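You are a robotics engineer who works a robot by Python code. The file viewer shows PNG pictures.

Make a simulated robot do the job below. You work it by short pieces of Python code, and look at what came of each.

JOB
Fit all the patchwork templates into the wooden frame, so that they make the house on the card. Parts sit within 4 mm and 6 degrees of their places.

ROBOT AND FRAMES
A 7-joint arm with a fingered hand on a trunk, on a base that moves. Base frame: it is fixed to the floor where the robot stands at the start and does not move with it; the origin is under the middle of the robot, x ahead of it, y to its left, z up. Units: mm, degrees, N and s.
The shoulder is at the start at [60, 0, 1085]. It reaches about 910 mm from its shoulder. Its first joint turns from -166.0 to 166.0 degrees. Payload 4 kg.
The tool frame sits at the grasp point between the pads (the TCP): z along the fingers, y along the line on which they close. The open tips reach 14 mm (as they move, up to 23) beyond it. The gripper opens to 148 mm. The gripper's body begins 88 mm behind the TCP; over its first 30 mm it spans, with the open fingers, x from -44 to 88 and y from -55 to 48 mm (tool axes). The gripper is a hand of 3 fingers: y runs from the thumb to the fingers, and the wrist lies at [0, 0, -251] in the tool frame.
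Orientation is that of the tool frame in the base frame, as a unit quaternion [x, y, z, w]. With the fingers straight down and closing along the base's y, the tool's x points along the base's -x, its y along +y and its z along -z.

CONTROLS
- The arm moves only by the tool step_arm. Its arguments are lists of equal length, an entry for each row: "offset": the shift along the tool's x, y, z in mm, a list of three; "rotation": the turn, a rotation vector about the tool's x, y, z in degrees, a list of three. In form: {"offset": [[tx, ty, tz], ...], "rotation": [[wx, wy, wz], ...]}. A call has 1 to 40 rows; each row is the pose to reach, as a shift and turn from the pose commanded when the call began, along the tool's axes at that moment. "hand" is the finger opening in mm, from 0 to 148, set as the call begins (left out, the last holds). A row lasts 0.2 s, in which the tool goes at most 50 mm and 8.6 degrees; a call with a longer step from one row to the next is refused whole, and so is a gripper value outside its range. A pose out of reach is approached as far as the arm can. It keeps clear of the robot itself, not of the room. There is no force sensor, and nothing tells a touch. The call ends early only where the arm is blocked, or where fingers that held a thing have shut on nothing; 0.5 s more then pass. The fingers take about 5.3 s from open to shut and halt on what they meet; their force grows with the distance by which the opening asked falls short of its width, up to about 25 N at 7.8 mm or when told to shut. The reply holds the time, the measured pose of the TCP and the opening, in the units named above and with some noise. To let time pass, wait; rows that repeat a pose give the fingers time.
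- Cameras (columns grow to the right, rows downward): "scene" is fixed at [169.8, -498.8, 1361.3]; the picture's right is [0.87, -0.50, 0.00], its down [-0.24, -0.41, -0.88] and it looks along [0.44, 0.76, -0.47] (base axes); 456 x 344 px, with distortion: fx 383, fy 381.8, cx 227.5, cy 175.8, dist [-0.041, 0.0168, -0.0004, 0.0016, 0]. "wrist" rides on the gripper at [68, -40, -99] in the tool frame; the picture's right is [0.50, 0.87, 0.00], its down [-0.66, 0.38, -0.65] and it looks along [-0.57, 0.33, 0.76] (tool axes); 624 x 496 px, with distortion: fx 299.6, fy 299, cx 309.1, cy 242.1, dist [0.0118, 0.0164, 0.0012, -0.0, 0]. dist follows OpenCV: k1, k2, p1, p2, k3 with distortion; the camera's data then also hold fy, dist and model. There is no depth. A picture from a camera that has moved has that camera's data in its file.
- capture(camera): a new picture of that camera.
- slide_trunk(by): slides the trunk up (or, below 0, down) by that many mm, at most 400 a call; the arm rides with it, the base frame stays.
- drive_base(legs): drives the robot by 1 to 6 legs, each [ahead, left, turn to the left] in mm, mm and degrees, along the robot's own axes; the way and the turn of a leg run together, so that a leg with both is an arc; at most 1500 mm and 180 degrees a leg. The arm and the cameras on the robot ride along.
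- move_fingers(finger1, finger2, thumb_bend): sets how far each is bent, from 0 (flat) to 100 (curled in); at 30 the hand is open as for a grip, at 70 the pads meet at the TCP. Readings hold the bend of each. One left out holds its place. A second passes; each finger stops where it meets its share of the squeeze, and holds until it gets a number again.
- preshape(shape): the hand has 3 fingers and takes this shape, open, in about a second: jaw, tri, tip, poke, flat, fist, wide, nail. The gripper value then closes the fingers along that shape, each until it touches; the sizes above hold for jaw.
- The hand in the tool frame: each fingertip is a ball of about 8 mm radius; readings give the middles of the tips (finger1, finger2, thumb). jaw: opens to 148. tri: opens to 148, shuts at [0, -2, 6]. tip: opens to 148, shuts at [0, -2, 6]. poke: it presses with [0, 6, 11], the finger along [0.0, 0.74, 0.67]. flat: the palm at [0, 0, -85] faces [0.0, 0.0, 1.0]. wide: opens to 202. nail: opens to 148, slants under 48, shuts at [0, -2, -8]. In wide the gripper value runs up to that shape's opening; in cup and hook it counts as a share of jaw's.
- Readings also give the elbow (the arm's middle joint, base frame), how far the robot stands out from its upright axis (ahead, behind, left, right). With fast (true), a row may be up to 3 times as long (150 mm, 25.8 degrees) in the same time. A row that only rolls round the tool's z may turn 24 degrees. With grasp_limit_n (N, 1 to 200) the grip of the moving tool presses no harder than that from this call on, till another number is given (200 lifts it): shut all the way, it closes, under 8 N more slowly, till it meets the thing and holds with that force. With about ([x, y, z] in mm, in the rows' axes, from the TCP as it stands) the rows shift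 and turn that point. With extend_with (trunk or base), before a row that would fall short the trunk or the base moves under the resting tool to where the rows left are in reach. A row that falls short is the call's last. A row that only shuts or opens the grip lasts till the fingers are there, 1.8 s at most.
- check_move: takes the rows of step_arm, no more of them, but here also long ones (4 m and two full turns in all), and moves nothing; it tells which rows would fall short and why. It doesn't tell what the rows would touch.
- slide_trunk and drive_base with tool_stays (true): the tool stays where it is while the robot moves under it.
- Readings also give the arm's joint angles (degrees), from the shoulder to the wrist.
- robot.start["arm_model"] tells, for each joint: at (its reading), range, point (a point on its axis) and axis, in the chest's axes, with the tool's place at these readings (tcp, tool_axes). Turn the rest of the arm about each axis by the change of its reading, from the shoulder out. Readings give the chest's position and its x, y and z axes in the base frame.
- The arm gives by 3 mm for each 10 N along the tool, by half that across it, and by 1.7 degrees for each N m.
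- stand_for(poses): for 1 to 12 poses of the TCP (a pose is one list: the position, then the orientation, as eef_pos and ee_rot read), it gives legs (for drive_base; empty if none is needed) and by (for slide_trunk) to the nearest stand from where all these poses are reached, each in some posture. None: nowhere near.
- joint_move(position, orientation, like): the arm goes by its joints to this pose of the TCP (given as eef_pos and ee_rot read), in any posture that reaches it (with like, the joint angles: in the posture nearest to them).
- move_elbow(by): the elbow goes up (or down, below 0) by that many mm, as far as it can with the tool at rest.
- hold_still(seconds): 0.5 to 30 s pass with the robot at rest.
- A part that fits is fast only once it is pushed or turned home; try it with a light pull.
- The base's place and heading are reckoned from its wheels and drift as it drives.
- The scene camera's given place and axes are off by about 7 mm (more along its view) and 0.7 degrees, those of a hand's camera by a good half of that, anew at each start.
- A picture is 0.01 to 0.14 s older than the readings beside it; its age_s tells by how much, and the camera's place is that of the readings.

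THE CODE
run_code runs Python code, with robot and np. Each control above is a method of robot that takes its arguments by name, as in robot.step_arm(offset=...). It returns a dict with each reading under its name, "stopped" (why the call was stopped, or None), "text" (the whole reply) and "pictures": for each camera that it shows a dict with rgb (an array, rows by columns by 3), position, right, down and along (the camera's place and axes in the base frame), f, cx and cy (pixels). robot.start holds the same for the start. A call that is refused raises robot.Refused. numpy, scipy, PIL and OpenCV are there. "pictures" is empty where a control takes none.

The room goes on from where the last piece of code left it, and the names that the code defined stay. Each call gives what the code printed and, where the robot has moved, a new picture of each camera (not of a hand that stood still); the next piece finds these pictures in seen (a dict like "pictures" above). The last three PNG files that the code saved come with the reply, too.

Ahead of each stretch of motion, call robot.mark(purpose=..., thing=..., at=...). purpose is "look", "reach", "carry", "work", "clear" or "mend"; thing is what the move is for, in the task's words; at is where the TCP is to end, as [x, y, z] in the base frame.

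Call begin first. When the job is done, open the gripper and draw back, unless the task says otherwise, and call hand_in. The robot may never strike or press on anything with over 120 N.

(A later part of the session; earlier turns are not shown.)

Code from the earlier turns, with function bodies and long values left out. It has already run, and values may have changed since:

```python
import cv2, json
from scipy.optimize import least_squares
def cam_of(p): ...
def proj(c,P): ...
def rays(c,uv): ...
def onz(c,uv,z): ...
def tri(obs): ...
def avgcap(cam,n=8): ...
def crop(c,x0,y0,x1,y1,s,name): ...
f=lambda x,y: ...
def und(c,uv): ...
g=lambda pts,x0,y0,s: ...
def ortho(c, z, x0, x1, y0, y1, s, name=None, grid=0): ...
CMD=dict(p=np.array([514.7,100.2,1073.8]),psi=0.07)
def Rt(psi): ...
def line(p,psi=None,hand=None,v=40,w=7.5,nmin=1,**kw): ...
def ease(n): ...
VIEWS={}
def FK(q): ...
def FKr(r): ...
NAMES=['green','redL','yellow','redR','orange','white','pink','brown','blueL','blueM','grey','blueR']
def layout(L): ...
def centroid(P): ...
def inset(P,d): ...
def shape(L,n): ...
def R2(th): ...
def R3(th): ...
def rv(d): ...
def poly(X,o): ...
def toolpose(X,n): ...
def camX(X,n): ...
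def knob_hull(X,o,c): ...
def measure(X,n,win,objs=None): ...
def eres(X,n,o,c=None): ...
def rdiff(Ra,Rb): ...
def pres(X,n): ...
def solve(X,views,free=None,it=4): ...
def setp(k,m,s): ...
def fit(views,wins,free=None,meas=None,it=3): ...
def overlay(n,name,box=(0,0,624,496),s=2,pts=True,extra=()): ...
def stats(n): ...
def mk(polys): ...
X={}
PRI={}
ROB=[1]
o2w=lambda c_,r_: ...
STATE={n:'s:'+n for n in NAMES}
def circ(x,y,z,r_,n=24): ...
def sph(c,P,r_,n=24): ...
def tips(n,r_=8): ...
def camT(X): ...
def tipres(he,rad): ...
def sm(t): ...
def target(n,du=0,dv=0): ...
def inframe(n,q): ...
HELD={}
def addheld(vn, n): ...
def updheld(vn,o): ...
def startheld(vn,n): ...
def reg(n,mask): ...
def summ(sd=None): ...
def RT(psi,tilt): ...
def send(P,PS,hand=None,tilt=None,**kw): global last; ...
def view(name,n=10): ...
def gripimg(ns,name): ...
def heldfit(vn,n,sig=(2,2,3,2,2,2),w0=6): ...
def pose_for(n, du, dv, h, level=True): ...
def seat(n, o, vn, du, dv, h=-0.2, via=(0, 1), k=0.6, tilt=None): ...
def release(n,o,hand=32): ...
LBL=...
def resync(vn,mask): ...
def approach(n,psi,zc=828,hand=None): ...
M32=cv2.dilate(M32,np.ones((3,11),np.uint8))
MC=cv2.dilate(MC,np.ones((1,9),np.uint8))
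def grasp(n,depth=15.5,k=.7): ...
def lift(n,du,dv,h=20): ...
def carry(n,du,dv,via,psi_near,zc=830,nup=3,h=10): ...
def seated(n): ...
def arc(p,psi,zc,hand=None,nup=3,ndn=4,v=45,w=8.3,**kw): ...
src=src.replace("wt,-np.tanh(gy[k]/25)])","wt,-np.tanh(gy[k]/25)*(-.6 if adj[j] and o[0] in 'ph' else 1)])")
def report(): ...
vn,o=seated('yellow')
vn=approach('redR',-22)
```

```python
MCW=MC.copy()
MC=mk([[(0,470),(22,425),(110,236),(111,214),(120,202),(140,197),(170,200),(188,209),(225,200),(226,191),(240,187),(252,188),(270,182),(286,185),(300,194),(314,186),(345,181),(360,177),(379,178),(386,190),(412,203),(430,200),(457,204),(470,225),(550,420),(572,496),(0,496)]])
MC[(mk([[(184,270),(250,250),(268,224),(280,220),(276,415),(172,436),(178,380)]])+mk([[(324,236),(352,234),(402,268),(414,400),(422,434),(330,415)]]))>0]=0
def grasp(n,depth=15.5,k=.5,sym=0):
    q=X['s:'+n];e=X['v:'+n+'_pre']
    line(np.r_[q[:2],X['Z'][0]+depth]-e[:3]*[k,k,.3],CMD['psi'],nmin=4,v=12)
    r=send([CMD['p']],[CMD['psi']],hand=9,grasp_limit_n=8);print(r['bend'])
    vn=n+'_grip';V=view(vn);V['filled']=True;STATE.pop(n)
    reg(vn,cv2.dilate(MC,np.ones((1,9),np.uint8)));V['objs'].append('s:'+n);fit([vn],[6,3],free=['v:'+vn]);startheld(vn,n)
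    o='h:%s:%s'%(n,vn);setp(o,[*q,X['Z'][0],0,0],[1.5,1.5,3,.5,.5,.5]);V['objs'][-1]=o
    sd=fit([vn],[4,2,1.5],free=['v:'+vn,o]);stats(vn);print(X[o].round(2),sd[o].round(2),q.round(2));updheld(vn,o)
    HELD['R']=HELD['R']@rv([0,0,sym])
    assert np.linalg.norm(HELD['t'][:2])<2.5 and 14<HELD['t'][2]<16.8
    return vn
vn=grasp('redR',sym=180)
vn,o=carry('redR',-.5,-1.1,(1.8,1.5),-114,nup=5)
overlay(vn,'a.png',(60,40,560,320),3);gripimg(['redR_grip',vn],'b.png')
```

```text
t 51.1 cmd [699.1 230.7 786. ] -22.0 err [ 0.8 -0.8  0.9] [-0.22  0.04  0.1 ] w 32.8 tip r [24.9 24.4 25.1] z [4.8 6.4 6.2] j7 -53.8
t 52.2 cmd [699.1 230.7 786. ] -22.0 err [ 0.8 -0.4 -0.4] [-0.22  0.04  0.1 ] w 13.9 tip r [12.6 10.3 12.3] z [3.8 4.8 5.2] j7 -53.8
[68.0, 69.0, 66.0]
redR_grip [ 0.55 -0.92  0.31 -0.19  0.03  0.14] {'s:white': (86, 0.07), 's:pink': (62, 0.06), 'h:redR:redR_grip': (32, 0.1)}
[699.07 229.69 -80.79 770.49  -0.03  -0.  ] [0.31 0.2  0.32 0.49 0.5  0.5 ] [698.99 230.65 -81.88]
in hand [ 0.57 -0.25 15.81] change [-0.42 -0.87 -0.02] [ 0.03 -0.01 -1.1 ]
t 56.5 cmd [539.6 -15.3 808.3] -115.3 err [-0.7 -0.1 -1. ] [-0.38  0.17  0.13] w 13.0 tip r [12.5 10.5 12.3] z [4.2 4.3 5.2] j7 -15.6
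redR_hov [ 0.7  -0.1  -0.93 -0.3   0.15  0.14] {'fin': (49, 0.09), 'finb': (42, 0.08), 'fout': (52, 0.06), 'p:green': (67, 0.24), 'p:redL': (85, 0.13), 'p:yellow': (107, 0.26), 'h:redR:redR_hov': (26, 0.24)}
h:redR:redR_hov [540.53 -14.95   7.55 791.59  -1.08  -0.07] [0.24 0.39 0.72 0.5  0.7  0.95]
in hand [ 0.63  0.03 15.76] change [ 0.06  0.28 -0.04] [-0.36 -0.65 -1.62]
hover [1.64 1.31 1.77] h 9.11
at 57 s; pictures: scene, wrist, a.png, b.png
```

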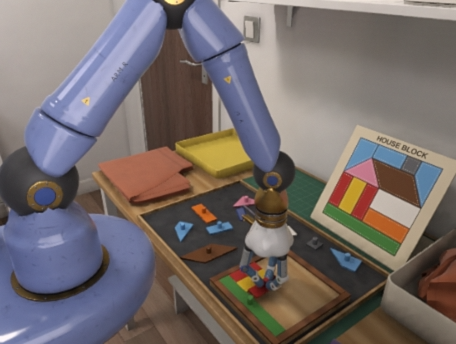

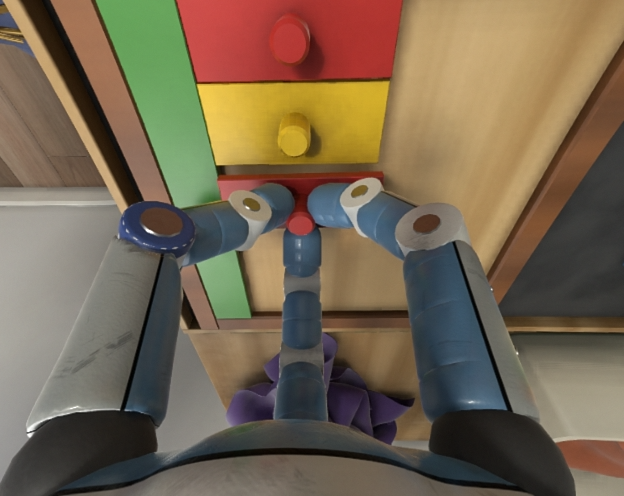

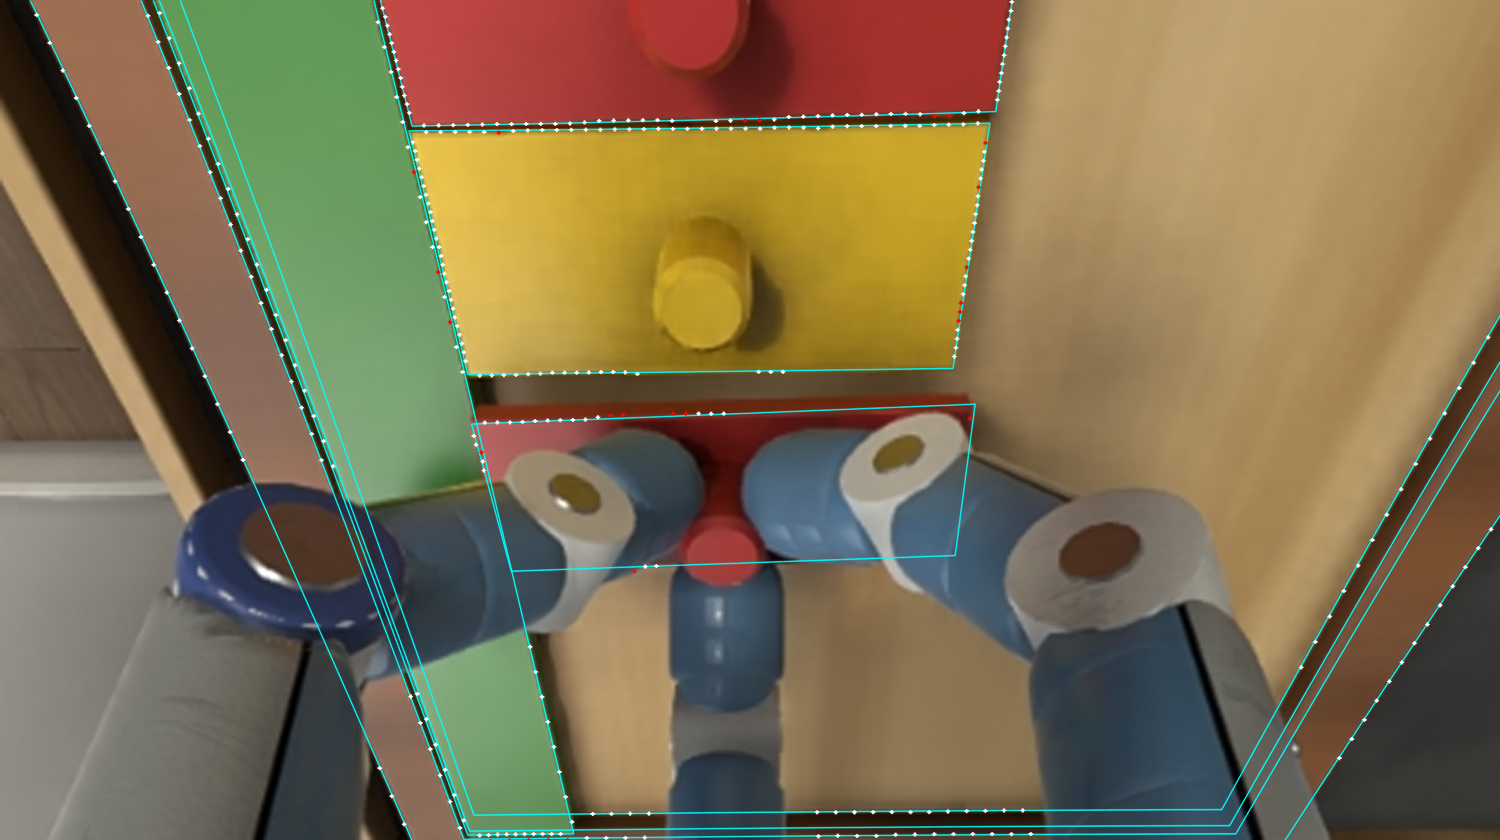

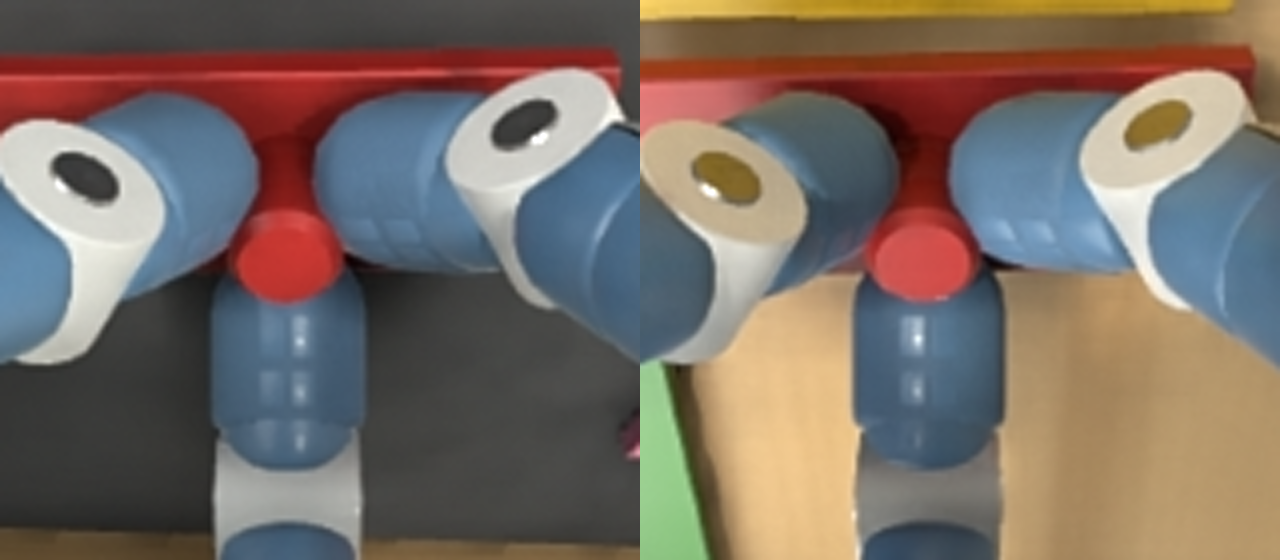

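```python
src=src.replace("if o in('finb','finm'): sc=gy","if o in('finb','finm'): sc=gy\n                elif o[0] in 'ph' and side[j]>3 and win<=2 and not adj[j]: sc=np.linalg.norm(gr[j]*[1,2,2],axis=1)");exec(src)
X[o][2]=6.1;X[o][4:]=[-.3,.15];PRI[o]=(X[o].copy(),[.7,.7,1,.5,.5,.5]);fit([vn],[2,1.5],free=[o]);updheld(vn,o);stats(vn);print(inframe('redR',X[o]).round(2))
sd=fit(list(VIEWS),[1.5],meas=[vn],it=2);report();updheld(vn,o)
seat('redR',o,vn,-1.6,-1.5,via=(2.2,1.5),k=.5)
vn,o=seated('redR');crop(VIEWS[vn],140,20,480,280,4,'b.png')
```

```text
in hand [ 0.3   0.31 15.63] change [-0.33  0.28 -0.13] [0.54 0.6  1.25]
redR_hov [ 0.7  -0.1  -0.93 -0.3   0.15  0.14] {'fin': (49, 0.09), 'finb': (42, 0.08), 'fout': (52, 0.06), 'p:green': (67, 0.24), 'p:redL': (87, 0.14), 'p:yellow': (120, 0.25), 'h:redR:redR_hov': (36, 0.14)}
[2.06 1.39 0.52]
  green [ 0.42 -0.69 -0.02]
  redL [-0.22 -0.57  0.64]
  yellow [ 0.01 -1.05  0.06]
in hand [ 0.6   0.28 15.6 ] change [ 0.3  -0.04 -0.03] [ 0.01  0.   -0.  ]
t 58.0 cmd [536.4 -12.3 798.3] -115.7 err [ 0.7 -0.1  0.6] [ 0.12 -0.19  0.07] w 13.0 tip r [12.5 10.5 12.3] z [4.2 4.3 5.2] j7 -16.4
redR_seat [ 1.34 -0.81  0.46  0.25 -0.13  0.08] {'fin': (50, 0.22), 'finb': (42, 0.18), 'fout': (51, 0.16), 'p:green': (69, 0.36), 'p:redL': (65, 0.2), 'p:yellow': (87, 0.39), 'h:redR:redR_seat': (18, 0.14)}
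h:redR:redR_seat [538.3  -12.77   6.44 782.99   0.13  -0.1 ] [0.27 0.52 1.21 0.49 0.84 0.96]
in hand [ 0.42  0.34 15.78] change [-0.18  0.06  0.18] [-0.06 -0.11 -0.64]
SEAT [-0.73 -0.43  0.66] h 0.56 tilt [ 0.13 -0.1 ]
at 58 s; pictures: scene, wrist, b.png
```

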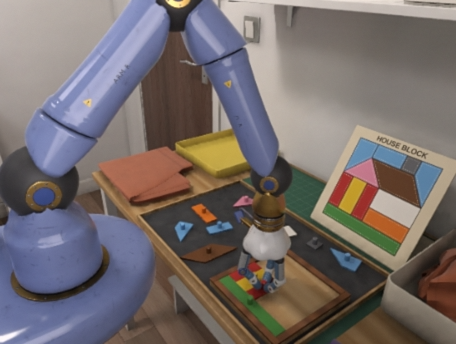

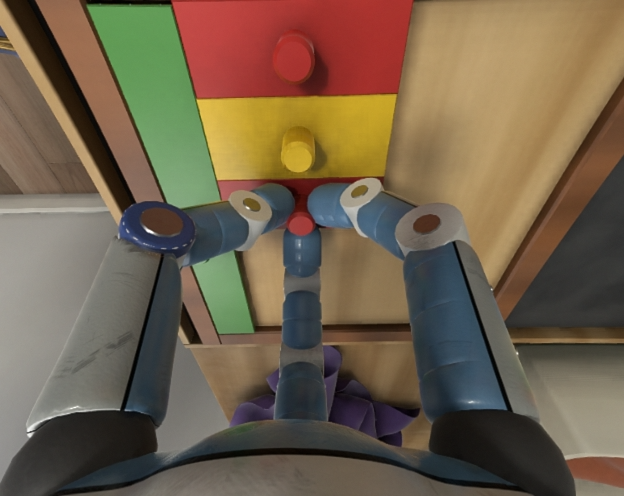

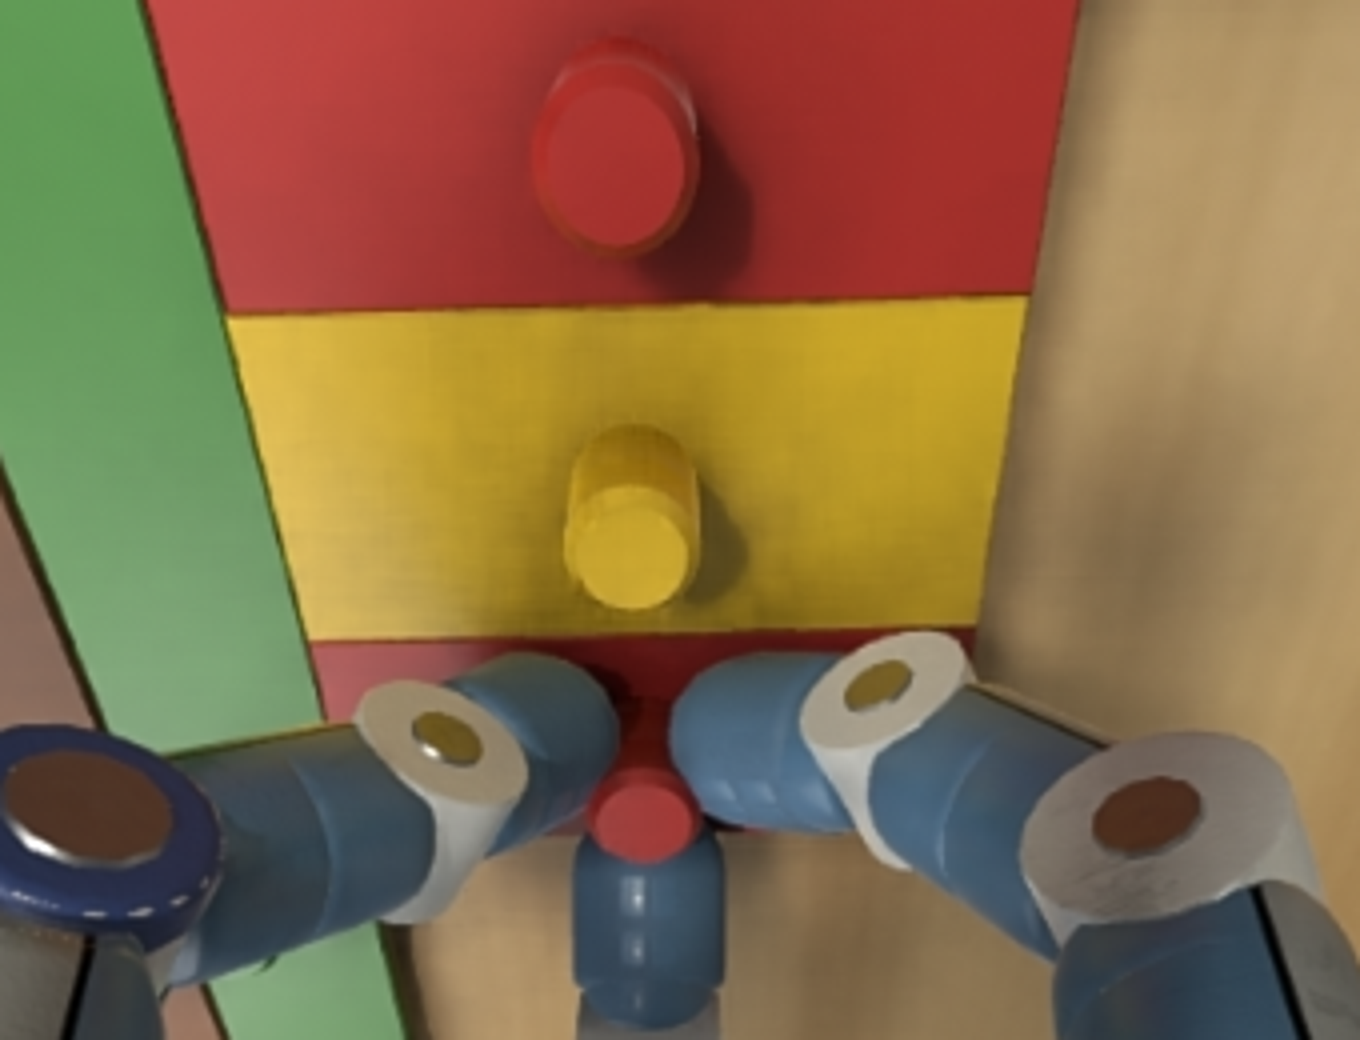

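```python
EPOCH=[]
def placed(): return [o for o in STATE.values() if o[0]=='p']
def newepoch():
    EPOCH.clear()
    for o in placed(): PRI[o]=(X[o].copy(),[.5,.5,.7])
def efit(vn,extra=()):
    EPOCH.append(vn)
    return fit(EPOCH,[2.5,1.5,1.5],free=['v:'+n for n in EPOCH]+placed()+list(extra),meas=[vn])
def heldfit(vn,n,sig=(2,2,3,2,2,2),w0=5):
    reg(vn,MC);o=addheld(vn,n)
    for w_ in (6,4,2):
        ROB[0]=w_/4;measure(X,vn,w_);VIEWS[vn]['obs'].pop(o,None);solve(X,[vn],['v:'+vn]);addheld(vn,n)
    VIEWS[vn]['skip']=[(o,i) for i in range(4)];efit(vn);addheld(vn,n);VIEWS[vn]['skip']=[]
    PRI[o]=(PRI[o][0],list(sig))
    sd=fit([vn],[w for w in (5,3,2,1.5) if w<=w0],free=[o]);stats(vn)
    print(o,X[o].round(2),sd[o].round(2));updheld(vn,o)
    return o
def seated(n):
    vn=n+'_seat';k=1
    while vn in VIEWS: k+=1;vn=n+'_seat%d'%k
    newepoch();V=view(vn);o=heldfit(vn,n,sig=(.5,.5,1.5,.5,.7,.7),w0=3);print('SEAT',inframe(n,X[o]).round(2),'h',round(X[o][3]-X['Z'][0]-X['Z'][3],2),'tilt',X[o][4:].round(2));report()
    return vn,o
def release(n,o,hand=32):
    robot.mark(purpose="clear",thing=LBL[n],at=(CMD['p']+[0,0,25]).round(0).tolist())
    send([CMD['p']],[CMD['psi']],hand=hand)
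    setp('p:'+n,X[o][:3],[5,5,5]);STATE[n]='p:'+n;newepoch();PRI['p:'+n]=(X['p:'+n].copy(),[1,1,2])
    vn=n+'_rel';V=view(vn);reg(vn,M32 if hand>=31 else np.maximum(M32,MC))
    fit([vn],[5,3],free=['v:'+vn]);efit(vn);stats(vn);report()
def approach(n,psi,zc=828,hand=None):
    q=X['s:'+n];robot.mark(purpose="reach",thing=LBL[n],at=[round(q[0]),round(q[1]),786])
    arc([q[0],q[1],X['Z'][0]+38],psi,zc,nup=3,ndn=3,hand=hand,tilt=[0,0])
    vn=n+'_pre';V=view(vn);reg(vn,M32)
    fit([vn],[7,4,2,1.5],free=['v:'+vn]);stats(vn)
    return vn
release('redR',o)
vn=approach('orange',-85)
overlay(vn,'a.png',(0,0,624,420),2)
```

```text
t 59.7 cmd [536.4 -12.3 798.3] -115.7 err [0.4 0.3 0.7] [ 0.16 -0.04  0.07] w 33.6 tip r [24.6 24.1 25.2] z [6.  5.9 5.6] j7 -16.4
redR_rel [ 0.94  0.23  0.6   0.21 -0.07  0.09] {'fin': (48, 0.08), 'finb': (38, 0.08), 'fout': (48, 0.09), 'p:green': (97, 0.16), 'p:redL': (60, 0.05), 'p:yellow': (81, 0.3), 'p:redR': (23, 0.07)}
  green [ 0.76 -0.66 -0.01]
  redL [-0.22 -0.58  0.11]
  yellow [-0.8  -1.18  0.05]
  redR [-1.45 -0.43  0.1 ]
t 63.0 cmd [567.3 320.6 808.4] -85.0 err [ 1.2 -1.3 -0.1] [-0.41  0.06 -0.06] w 32.7 tip r [24.6 24.1 24.3] z [6.  5.9 6.8] j7 9.7
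orange_pre [ 0.84  0.07  0.38 -0.2   0.05  0.07] {'fin': (18, 0.23), 'finb': (15, 0.2), 'fout': (27, 0.07), 's:orange': (74, 0.15), 's:white': (17, 0.09), 's:pink': (10, 0.29), 's:brown': (36, 0.05), 's:blueM': (40, 0.06), 's:blueR': (103, 0.17), 'p:green': (7, 0.21)}
at 63 s; pictures: scene, wrist, a.png
```

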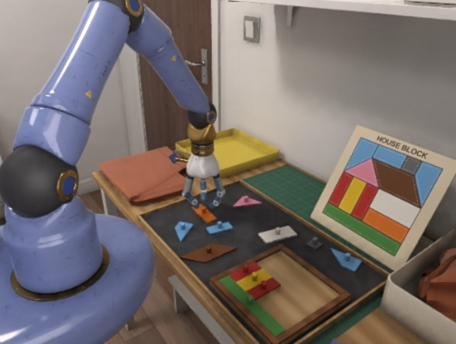

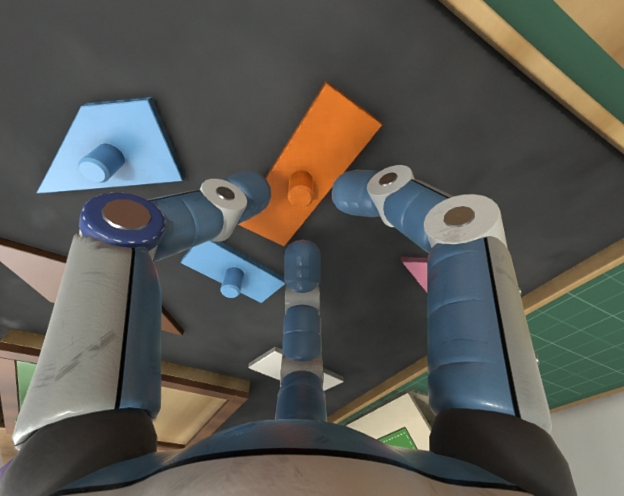

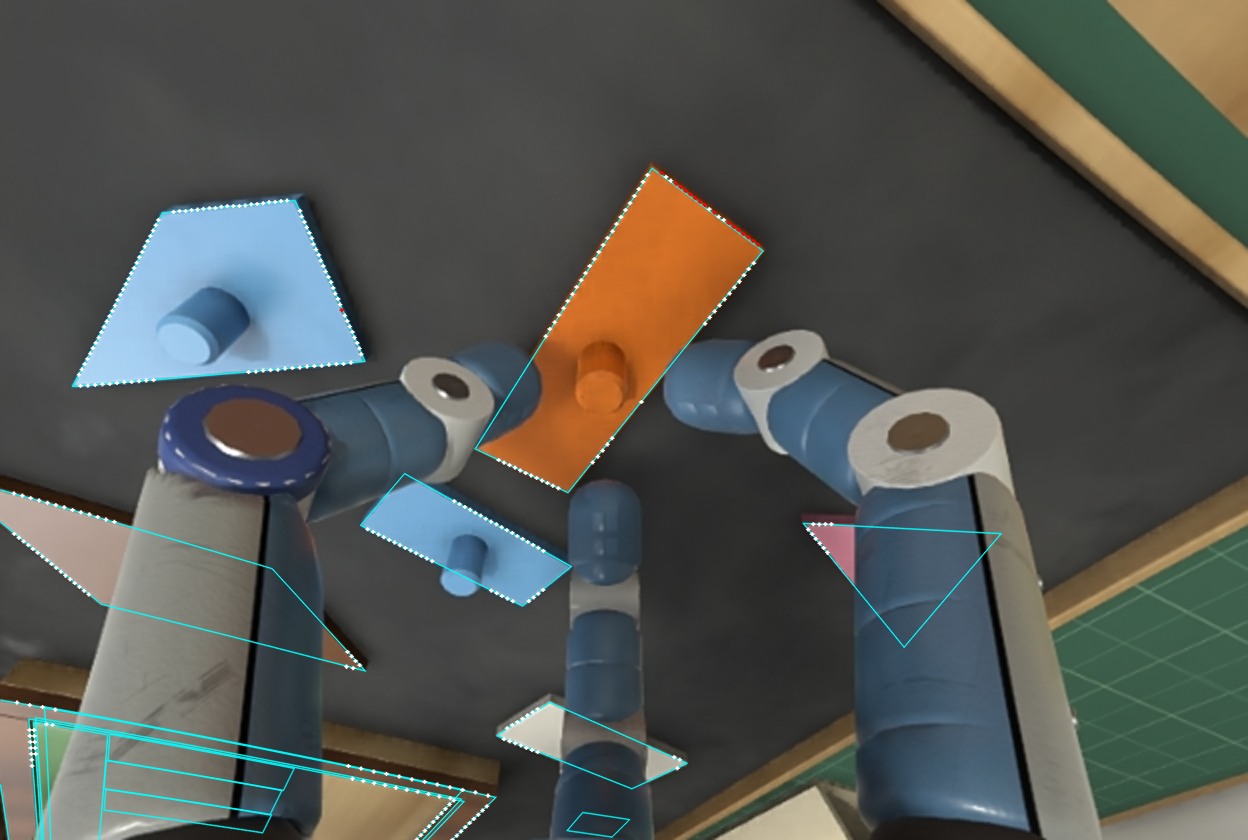

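```python
def carry(n,du,dv,via,psi_near,zc=830,nup=5,h=10):
    p,psi,tilt=pose_for(n,du+via[0],dv+via[1],h,level=False);psi+=360*round((psi_near-psi)/360)
    robot.mark(purpose="carry",thing=LBL[n],at=(p-[0,0,h]).round(0).tolist())
    arc(p,psi,zc,nup=nup,ndn=4,v=36)
    vn=n+'_hov';V=view(vn);o=heldfit(vn,n,sig=(.5,.5,2,.5,.7,.7),w0=3);print('hover',inframe(n,X[o]).round(2),'h',round(X[o][3]-X['Z'][0]-X['Z'][3],2));report()
    return vn,o
vn=grasp('orange')
vn,o=carry('orange',-.7,-1.3,(0,2),-81)
overlay(vn,'a.png',(60,20,560,320),3);overlay('orange_grip','b.png',(200,80,440,300),3)
```

```text
t 64.2 cmd [566.9 320.6 785.8] -85.0 err [-0.4 -0.1  1. ] [-0.24 -0.09 -0.06] w 33.0 tip r [23.8 23.3 24.3] z [4.9 5.4 6.8] j7 9.1
t 65.1 cmd [566.9 320.6 785.8] -85.0 err [-0.8  0.6  0.3] [-0.33  0.15 -0.06] w 17.2 tip r [12.5 12.9 14.2] z [4.1 4.1 4.8] j7 9.1
[68.0, 68.0, 66.0]
orange_grip [-0.27  0.71  0.25 -0.18  0.18 -0.02] {'fin': (7, 0.05), 'fout': (12, 0.1), 's:white': (23, 0.14), 's:pink': (8, 0.21), 's:brown': (30, 0.15), 's:blueM': (46, 0.06), 's:blueR': (95, 0.13), 'p:green': (9, 0.3), 'h:orange:orange_grip': (63, 0.1)}
[567.41 321.17   1.9  770.96  -0.    -0.35] [0.18 0.11 0.22 0.25 0.2  0.42] [567.27 320.64   1.98]
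in hand [-0.17  0.86 15.11] change [ 0.18 -0.02 -0.2 ] [-0.41 -0.09  0.07]
t 69.5 cmd [523.6 -73.4 807.5] -81.1 err [-1.7  0.3 -0.2] [-0.03  0.32 -0.26] w 14.2 tip r [11.4 11.4 12.1] z [4.2 3.9 5.4] j7 -48.4
orange_hov [-0.25 -0.6  -0.53  0.11  0.17 -0.18] {'fin': (12, 0.08), 'finb': (36, 0.07), 'fout': (69, 0.07), 's:blueL': (43, 0.1), 'p:green': (52, 0.11), 'p:redL': (22, 0.06), 'p:yellow': (96, 0.12), 'p:redR': (73, 0.14), 'h:orange:orange_hov': (51, 0.08)}
h:orange:orange_hov [523.93 -73.87  -0.03 791.71   0.81  -0.55] [0.19 0.23 0.3  0.34 0.36 0.54]
in hand [ 0.06  0.63 15.29] change [ 0.23 -0.24  0.18] [-0.23  0.51  5.61]
hover [-0.37  0.1  -5.8 ] h 9.28
  green [ 0.55 -0.67  0.  ]
  redL [-0.78 -0.61  0.06]
  yellow [-1.03 -1.18  0.01]
  redR [-1.72 -1.04  0.  ]
at 70 s; pictures: scene, wrist, a.png, b.png
```

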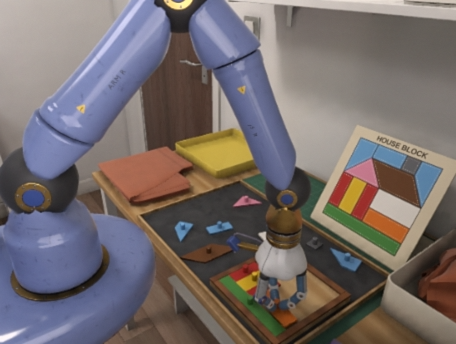

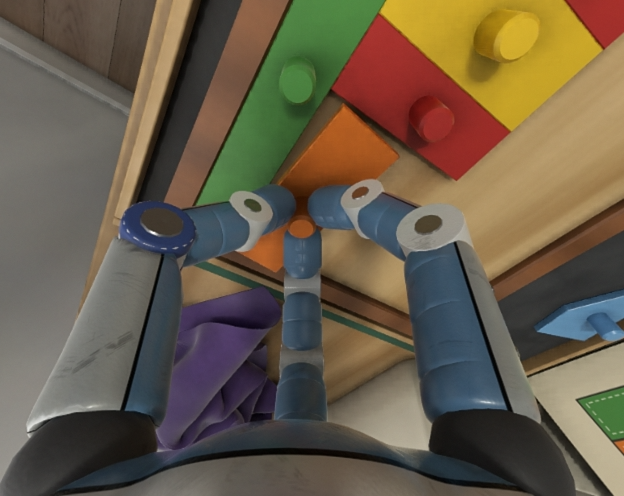

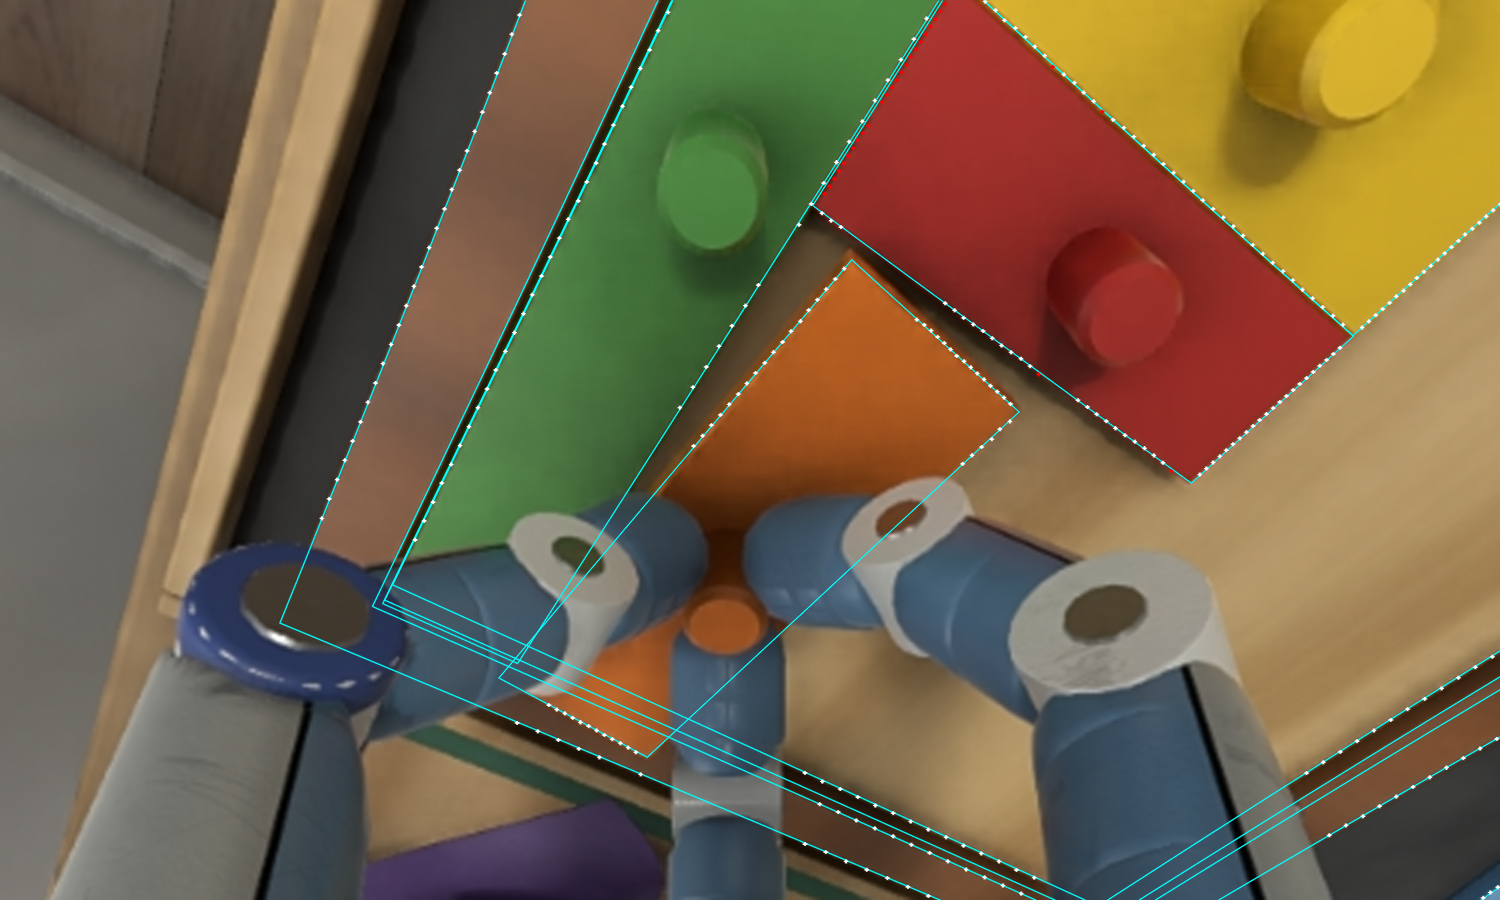

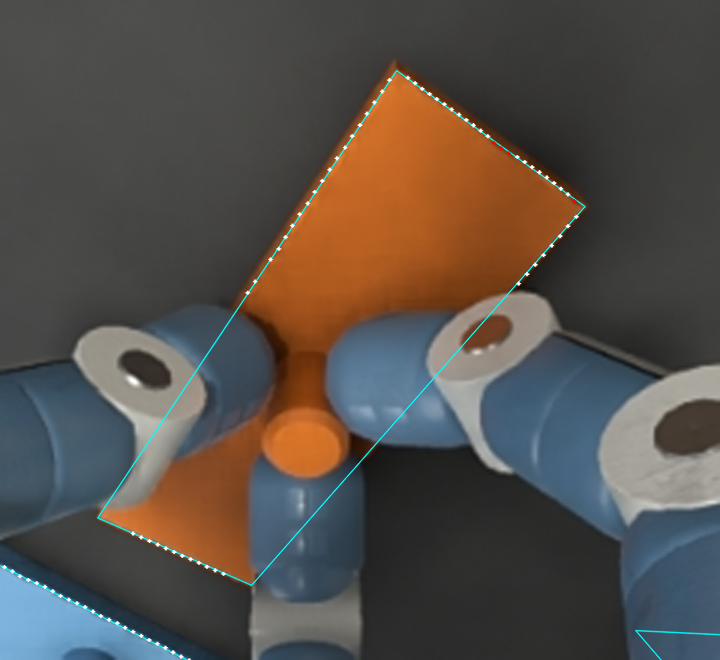

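```python
def seat(n,o,vn,du,dv,h=-0.3,via=(0,1),k=.5,tilt=None):
    q=X[o];e=X['v:'+vn];T=target(n,du,dv)
    dth=(T[2]-q[2]+180)%360-180
    psi=CMD['psi']+dth+(1-k)*e[5]
    tl=CMD['tilt'] if tilt is None else np.array(tilt)
    p=np.r_[T[:2],X['Z'][0]+X['Z'][3]+h]-RT(psi,tl).apply(HELD['t'])-e[:3]*[k,k,0]
    pv=p+np.r_[R2(T[2])@np.array(via,float),0];p0=CMD['p'].copy()
    a=[.6,1,1,1,1,1,1];b=[0,0,0,0,.4,.85,1];z=[.08,.28,.55,.8,.9,.96,1]
    P=[np.r_[p0[:2]+(pv-p0)[:2]*a_+(p-pv)[:2]*b_,p0[2]+(p-p0)[2]*z_] for a_,b_,z_ in zip(a,b,z)]
    return send(P,[CMD['psi']+(psi-CMD['psi'])*a_ for a_ in a],tilt=tl)
seat('orange',o,vn,-.3,-2.0,via=(-.5,2.3))
vn,o=seated('orange');crop(VIEWS[vn],140,40,500,340,4,'b.png')
```

```text
t 71.3 cmd [521.4 -74.1 797.4] -75.4 err [-0.6  0.2  1. ] [-0.02  0.16 -0.19] w 13.2 tip r [12.7 11.6 10.7] z [4.1 4.6 5.6] j7 -53.0
orange_seat [ 0.12 -0.7   0.84 -0.03  0.19 -0.16] {'fin': (14, 0.06), 'finb': (34, 0.06), 'fout': (68, 0.06), 's:blueL': (53, 0.12), 'p:green': (45, 0.09), 'p:redL': (19, 0.05), 'p:yellow': (111, 0.12), 'p:redR': (65, 0.15), 'h:orange:orange_seat': (47, 0.22)}
h:orange:orange_seat [522.39 -74.4    5.49 783.1    0.09  -0.29] [0.29 0.24 0.6  0.38 0.4  0.62]
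in hand [ 0.13  1.01 15.16] change [ 0.07  0.38 -0.13] [ 0.31 -0.58  0.22]
SEAT [ 0.   -1.48 -0.29] h 0.67 tilt [ 0.09 -0.29]
  green [ 0.55 -0.72 -0.08]
  redL [-1.08 -0.61  0.04]
  yellow [-1.28 -1.04 -0.  ]
  redR [-1.96 -0.95  0.17]
at 71 s; pictures: scene, wrist, b.png
```

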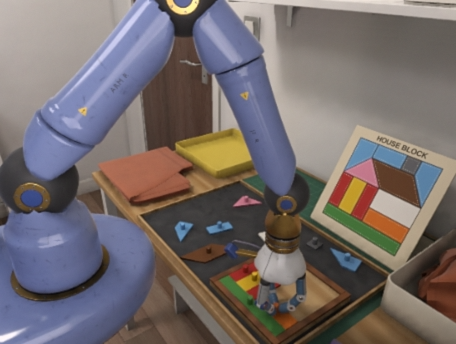

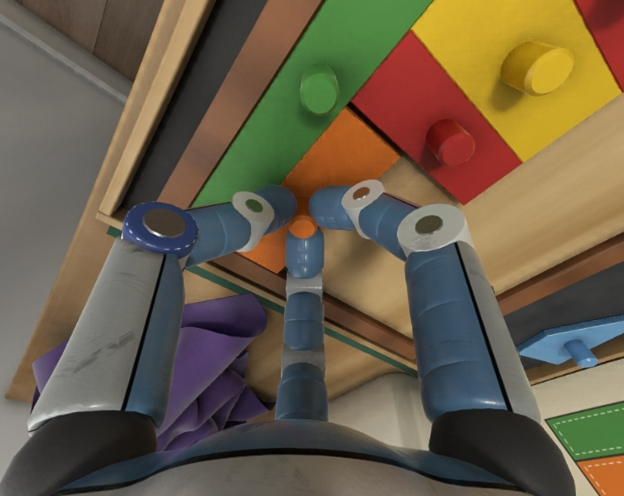

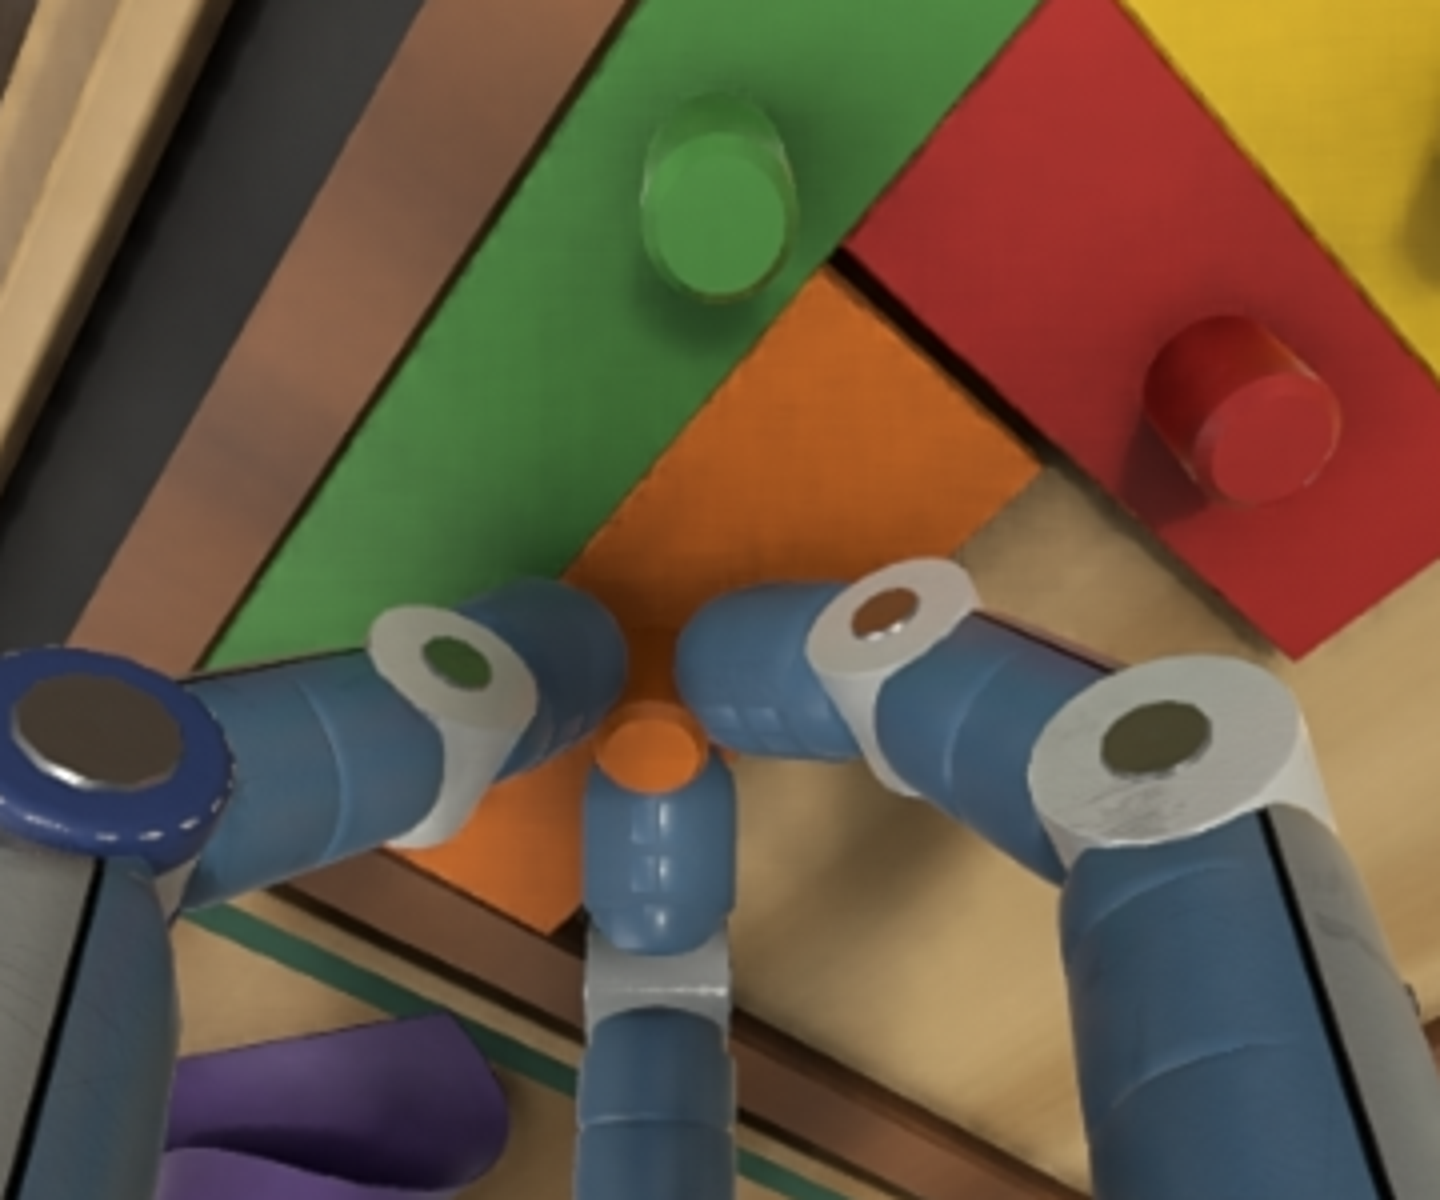

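```python
release('orange',o)
overlay('orange_rel','c.png',(140,40,500,340),3,pts=False)
vn=approach('white',-60)
assert np.abs(X['v:'+vn][:3]).max()<2.5
vn=grasp('white')
vn,o=carry('white',-.8,-1.8,(0,2),-137)
overlay(vn,'a.png',(60,20,560,320),3)
```

```text
t 72.8 cmd [521.4 -74.1 797.4] -75.4 err [-0.8  0.3  1.4] [-0.02  0.16 -0.19] w 37.3 tip r [21.5 23.3 27.7] z [5.1 5.4 6.2] j7 -53.0
orange_rel [-0.07 -0.59  1.33 -0.05  0.2  -0.18] {'fin': (21, 0.05), 'finb': (30, 0.06), 'fout': (64, 0.06), 's:blueL': (42, 0.13), 'p:green': (46, 0.11), 'p:redL': (22, 0.03), 'p:yellow': (111, 0.13), 'p:redR': (72, 0.29), 'p:orange': (55, 0.15)}
  green [ 0.55 -0.72 -0.15]
  redL [-1.15 -0.61  0.01]
  yellow [-1.34 -1.   -0.01]
  redR [-1.99 -0.88  0.28]
  orange [ 0.2  -0.73  0.3 ]
t 75.6 cmd [686.9 139.  808.4] -60.0 err [-0.5  0.2 -2.1] [ 0.06  0.1  -0.16] w 30.9 tip r [24.1 23.7 24.2] z [6.5 6.3 6.2] j7 -32.6
white_pre [ 0.35 -0.7  -0.89  0.07 -0.02 -0.05] {'fin': (29, 0.22), 'finb': (12, 0.14), 'fout': (38, 0.22), 's:white': (87, 0.09), 's:blueL': (36, 0.09), 's:grey': (28, 0.15)}
t 76.9 cmd [686.7 139.3 786.2] -60.0 err [ 1.1 -0.7  0.9] [ 0.04 -0.16 -0.16] w 31.0 tip r [24.1 23.7 24.2] z [6.5 6.3 6.2] j7 -32.7
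t 77.8 cmd [686.7 139.3 786.2] -60.0 err [ 1.5 -0.7 -2.3] [ 0.    0.   -0.16] w 24.6 tip r [11.3 12.9 16.2] z [2.4 3.  3.4] j7 -32.7
[69.0, 68.0, 64.0]
white_grip [ 1.15 -1.05 -1.31  0.09 -0.09 -0.1 ] {'fin': (27, 0.22), 'finb': (22, 0.21), 'fout': (38, 0.17), 's:blueL': (29, 0.07), 's:grey': (32, 0.13), 'h:white:white_grip': (40, 0.39)}
[687.97 138.79  81.45 770.76   0.07  -0.36] [0.31 1.48 0.25 0.4  0.49 0.34] [686.92 138.96  82.83]
in hand [ 0.42  0.31 14.13] change [-0.24  0.06 -0.03] [-0.34 -0.34  1.12]
t 81.8 cmd [560.3 -69.8 806.6] -135.8 err [ 1.2  0.1 -0.9] [0.06 0.15 0.19] w 13.9 tip r [ 8.5 13.3 13.9] z [2.6 4.3 4.6] j7 -4.4
white_hov [ 1.01 -0.41 -0.38  0.01  0.18  0.18] {'fin': (36, 0.07), 'finb': (39, 0.12), 'fout': (71, 0.07), 'p:green': (54, 0.32), 'p:yellow': (57, 0.07), 'p:redR': (89, 0.22), 'p:orange': (51, 0.08), 'h:white:white_hov': (53, 0.13)}
h:white:white_hov [561.59 -70.14   4.46 791.66   0.77   0.42] [0.35 0.17 0.25 0.42 0.34 0.64]
in hand [ 0.27  0.19 14.52] change [-0.15 -0.12  0.39] [0.94 0.5  1.49]
hover [-0.29  0.92 -1.31] h 9.23
  green [ 0.59 -0.8  -0.03]
  redL [-1.09 -0.61  0.02]
  yellow [-1.27 -1.01  0.02]
  redR [-1.88 -0.89  0.18]
  orange [ 0.17 -0.77  0.27]
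at 82 s; pictures: scene, wrist, c.png, a.png
```

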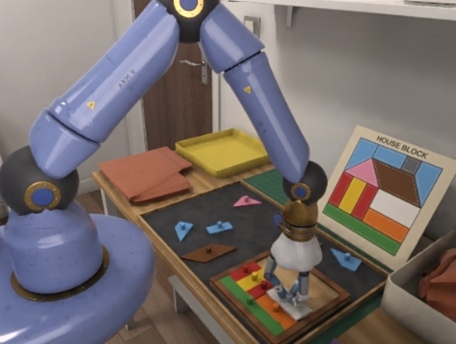

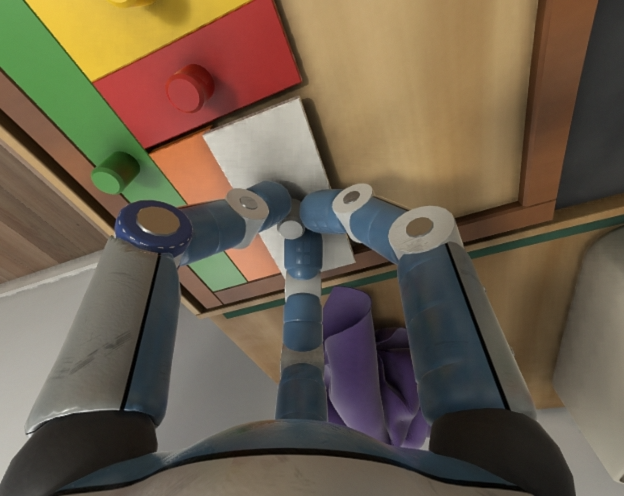

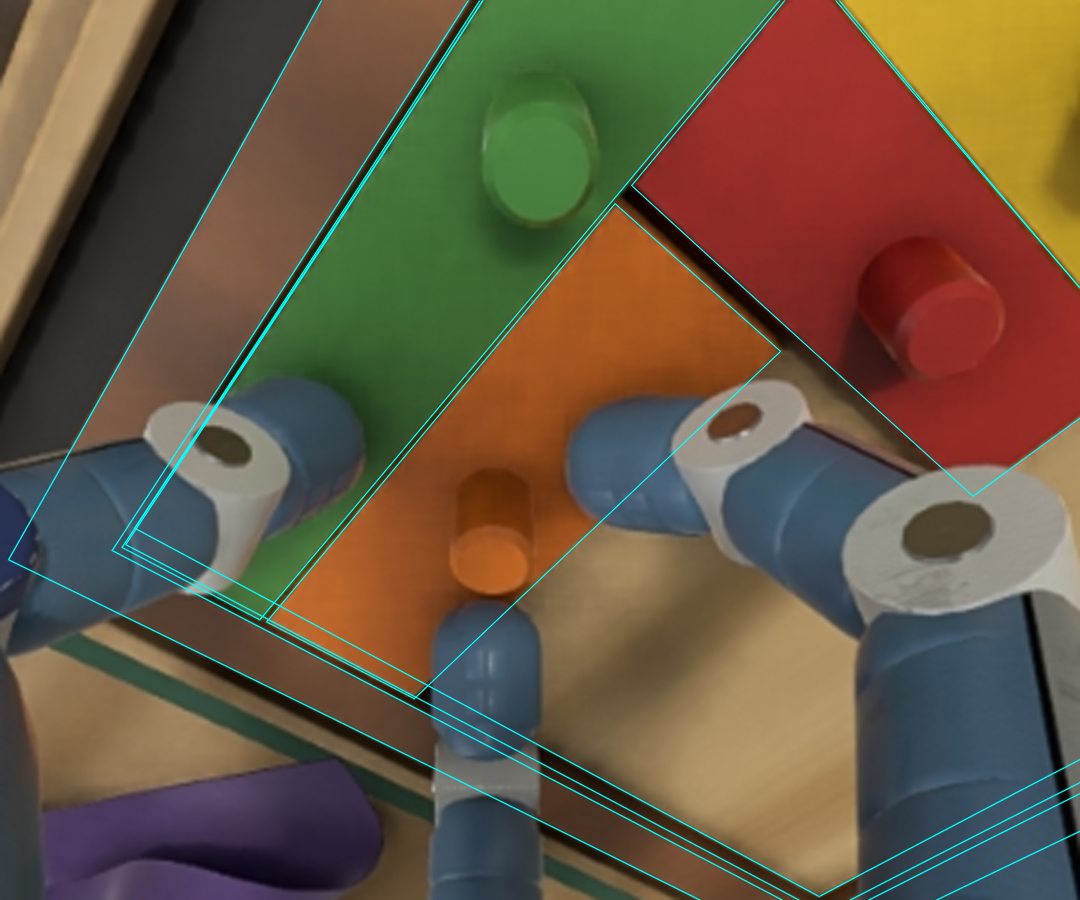

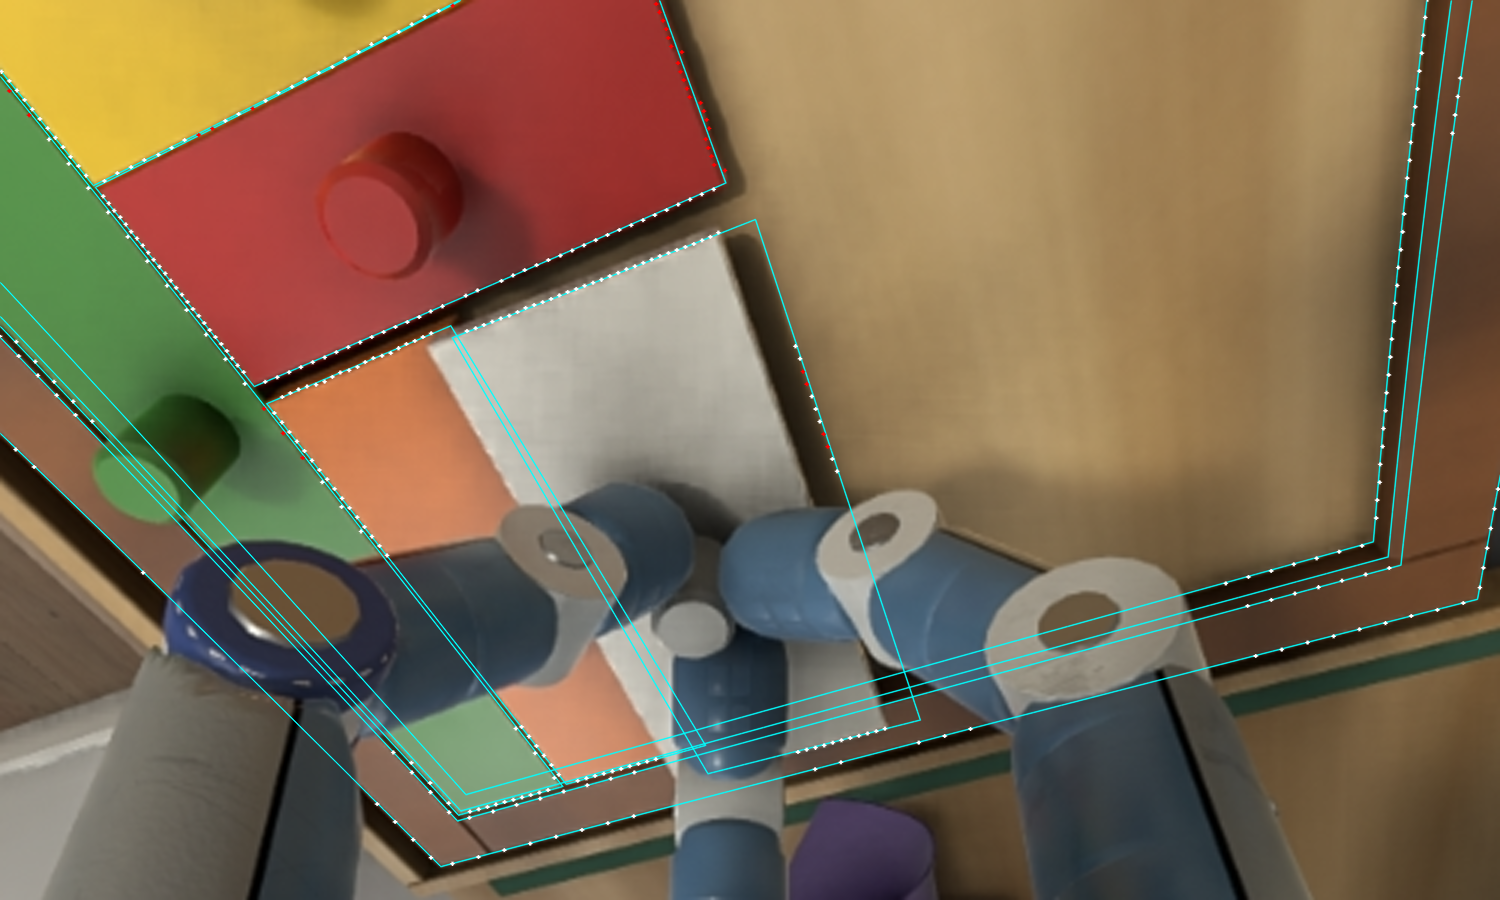

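```python
def refit_corners(vn,o,uvs):
    c=camX(X,vn);P=proj(c,poly(X,o));idx=[int(np.argmin(np.linalg.norm(P-u,axis=1))) for u in uvs];x0=X[o].copy()
    def f(x):
        X[o]=x;return np.r_[(proj(c,poly(X,o))[idx]-uvs).ravel()/.5,(x[3]-x0[3])/1,x[4:]/2]
    X[o]=least_squares(f,x0).x;PRI[o]=(X[o].copy(),[1,1,1,.7,1,1]);sd=fit([vn],[2,1.5],free=[o]);stats(vn);print(X[o].round(2),sd[o].round(2));updheld(vn,o)
refit_corners(vn,o,g([(720,231),(427,347),(886,728)],60,20,3));print(inframe('white',X[o]).round(2))
overlay(vn,'a.png',(160,70,440,300),5);gripimg(['white_grip',vn],'b.png')
```

```text
white_hov [ 1.01 -0.41 -0.38  0.01  0.18  0.18] {'fin': (37, 0.07), 'finb': (40, 0.12), 'fout': (73, 0.07), 'p:green': (54, 0.32), 'p:yellow': (57, 0.07), 'p:redR': (87, 0.22), 'p:orange': (47, 0.08), 'h:white:white_hov': (90, 0.08)}
[556.19 -71.41   3.72 789.7   -1.36   3.  ] [0.2  0.16 0.14 0.37 0.31 0.56]
in hand [-4.48 -2.67 16.5 ] change [-4.74 -2.86  1.98] [ 0.26 -3.34  0.73]
[ 0.43 -4.58 -2.06]
at 82 s; pictures: a.png, b.png
```

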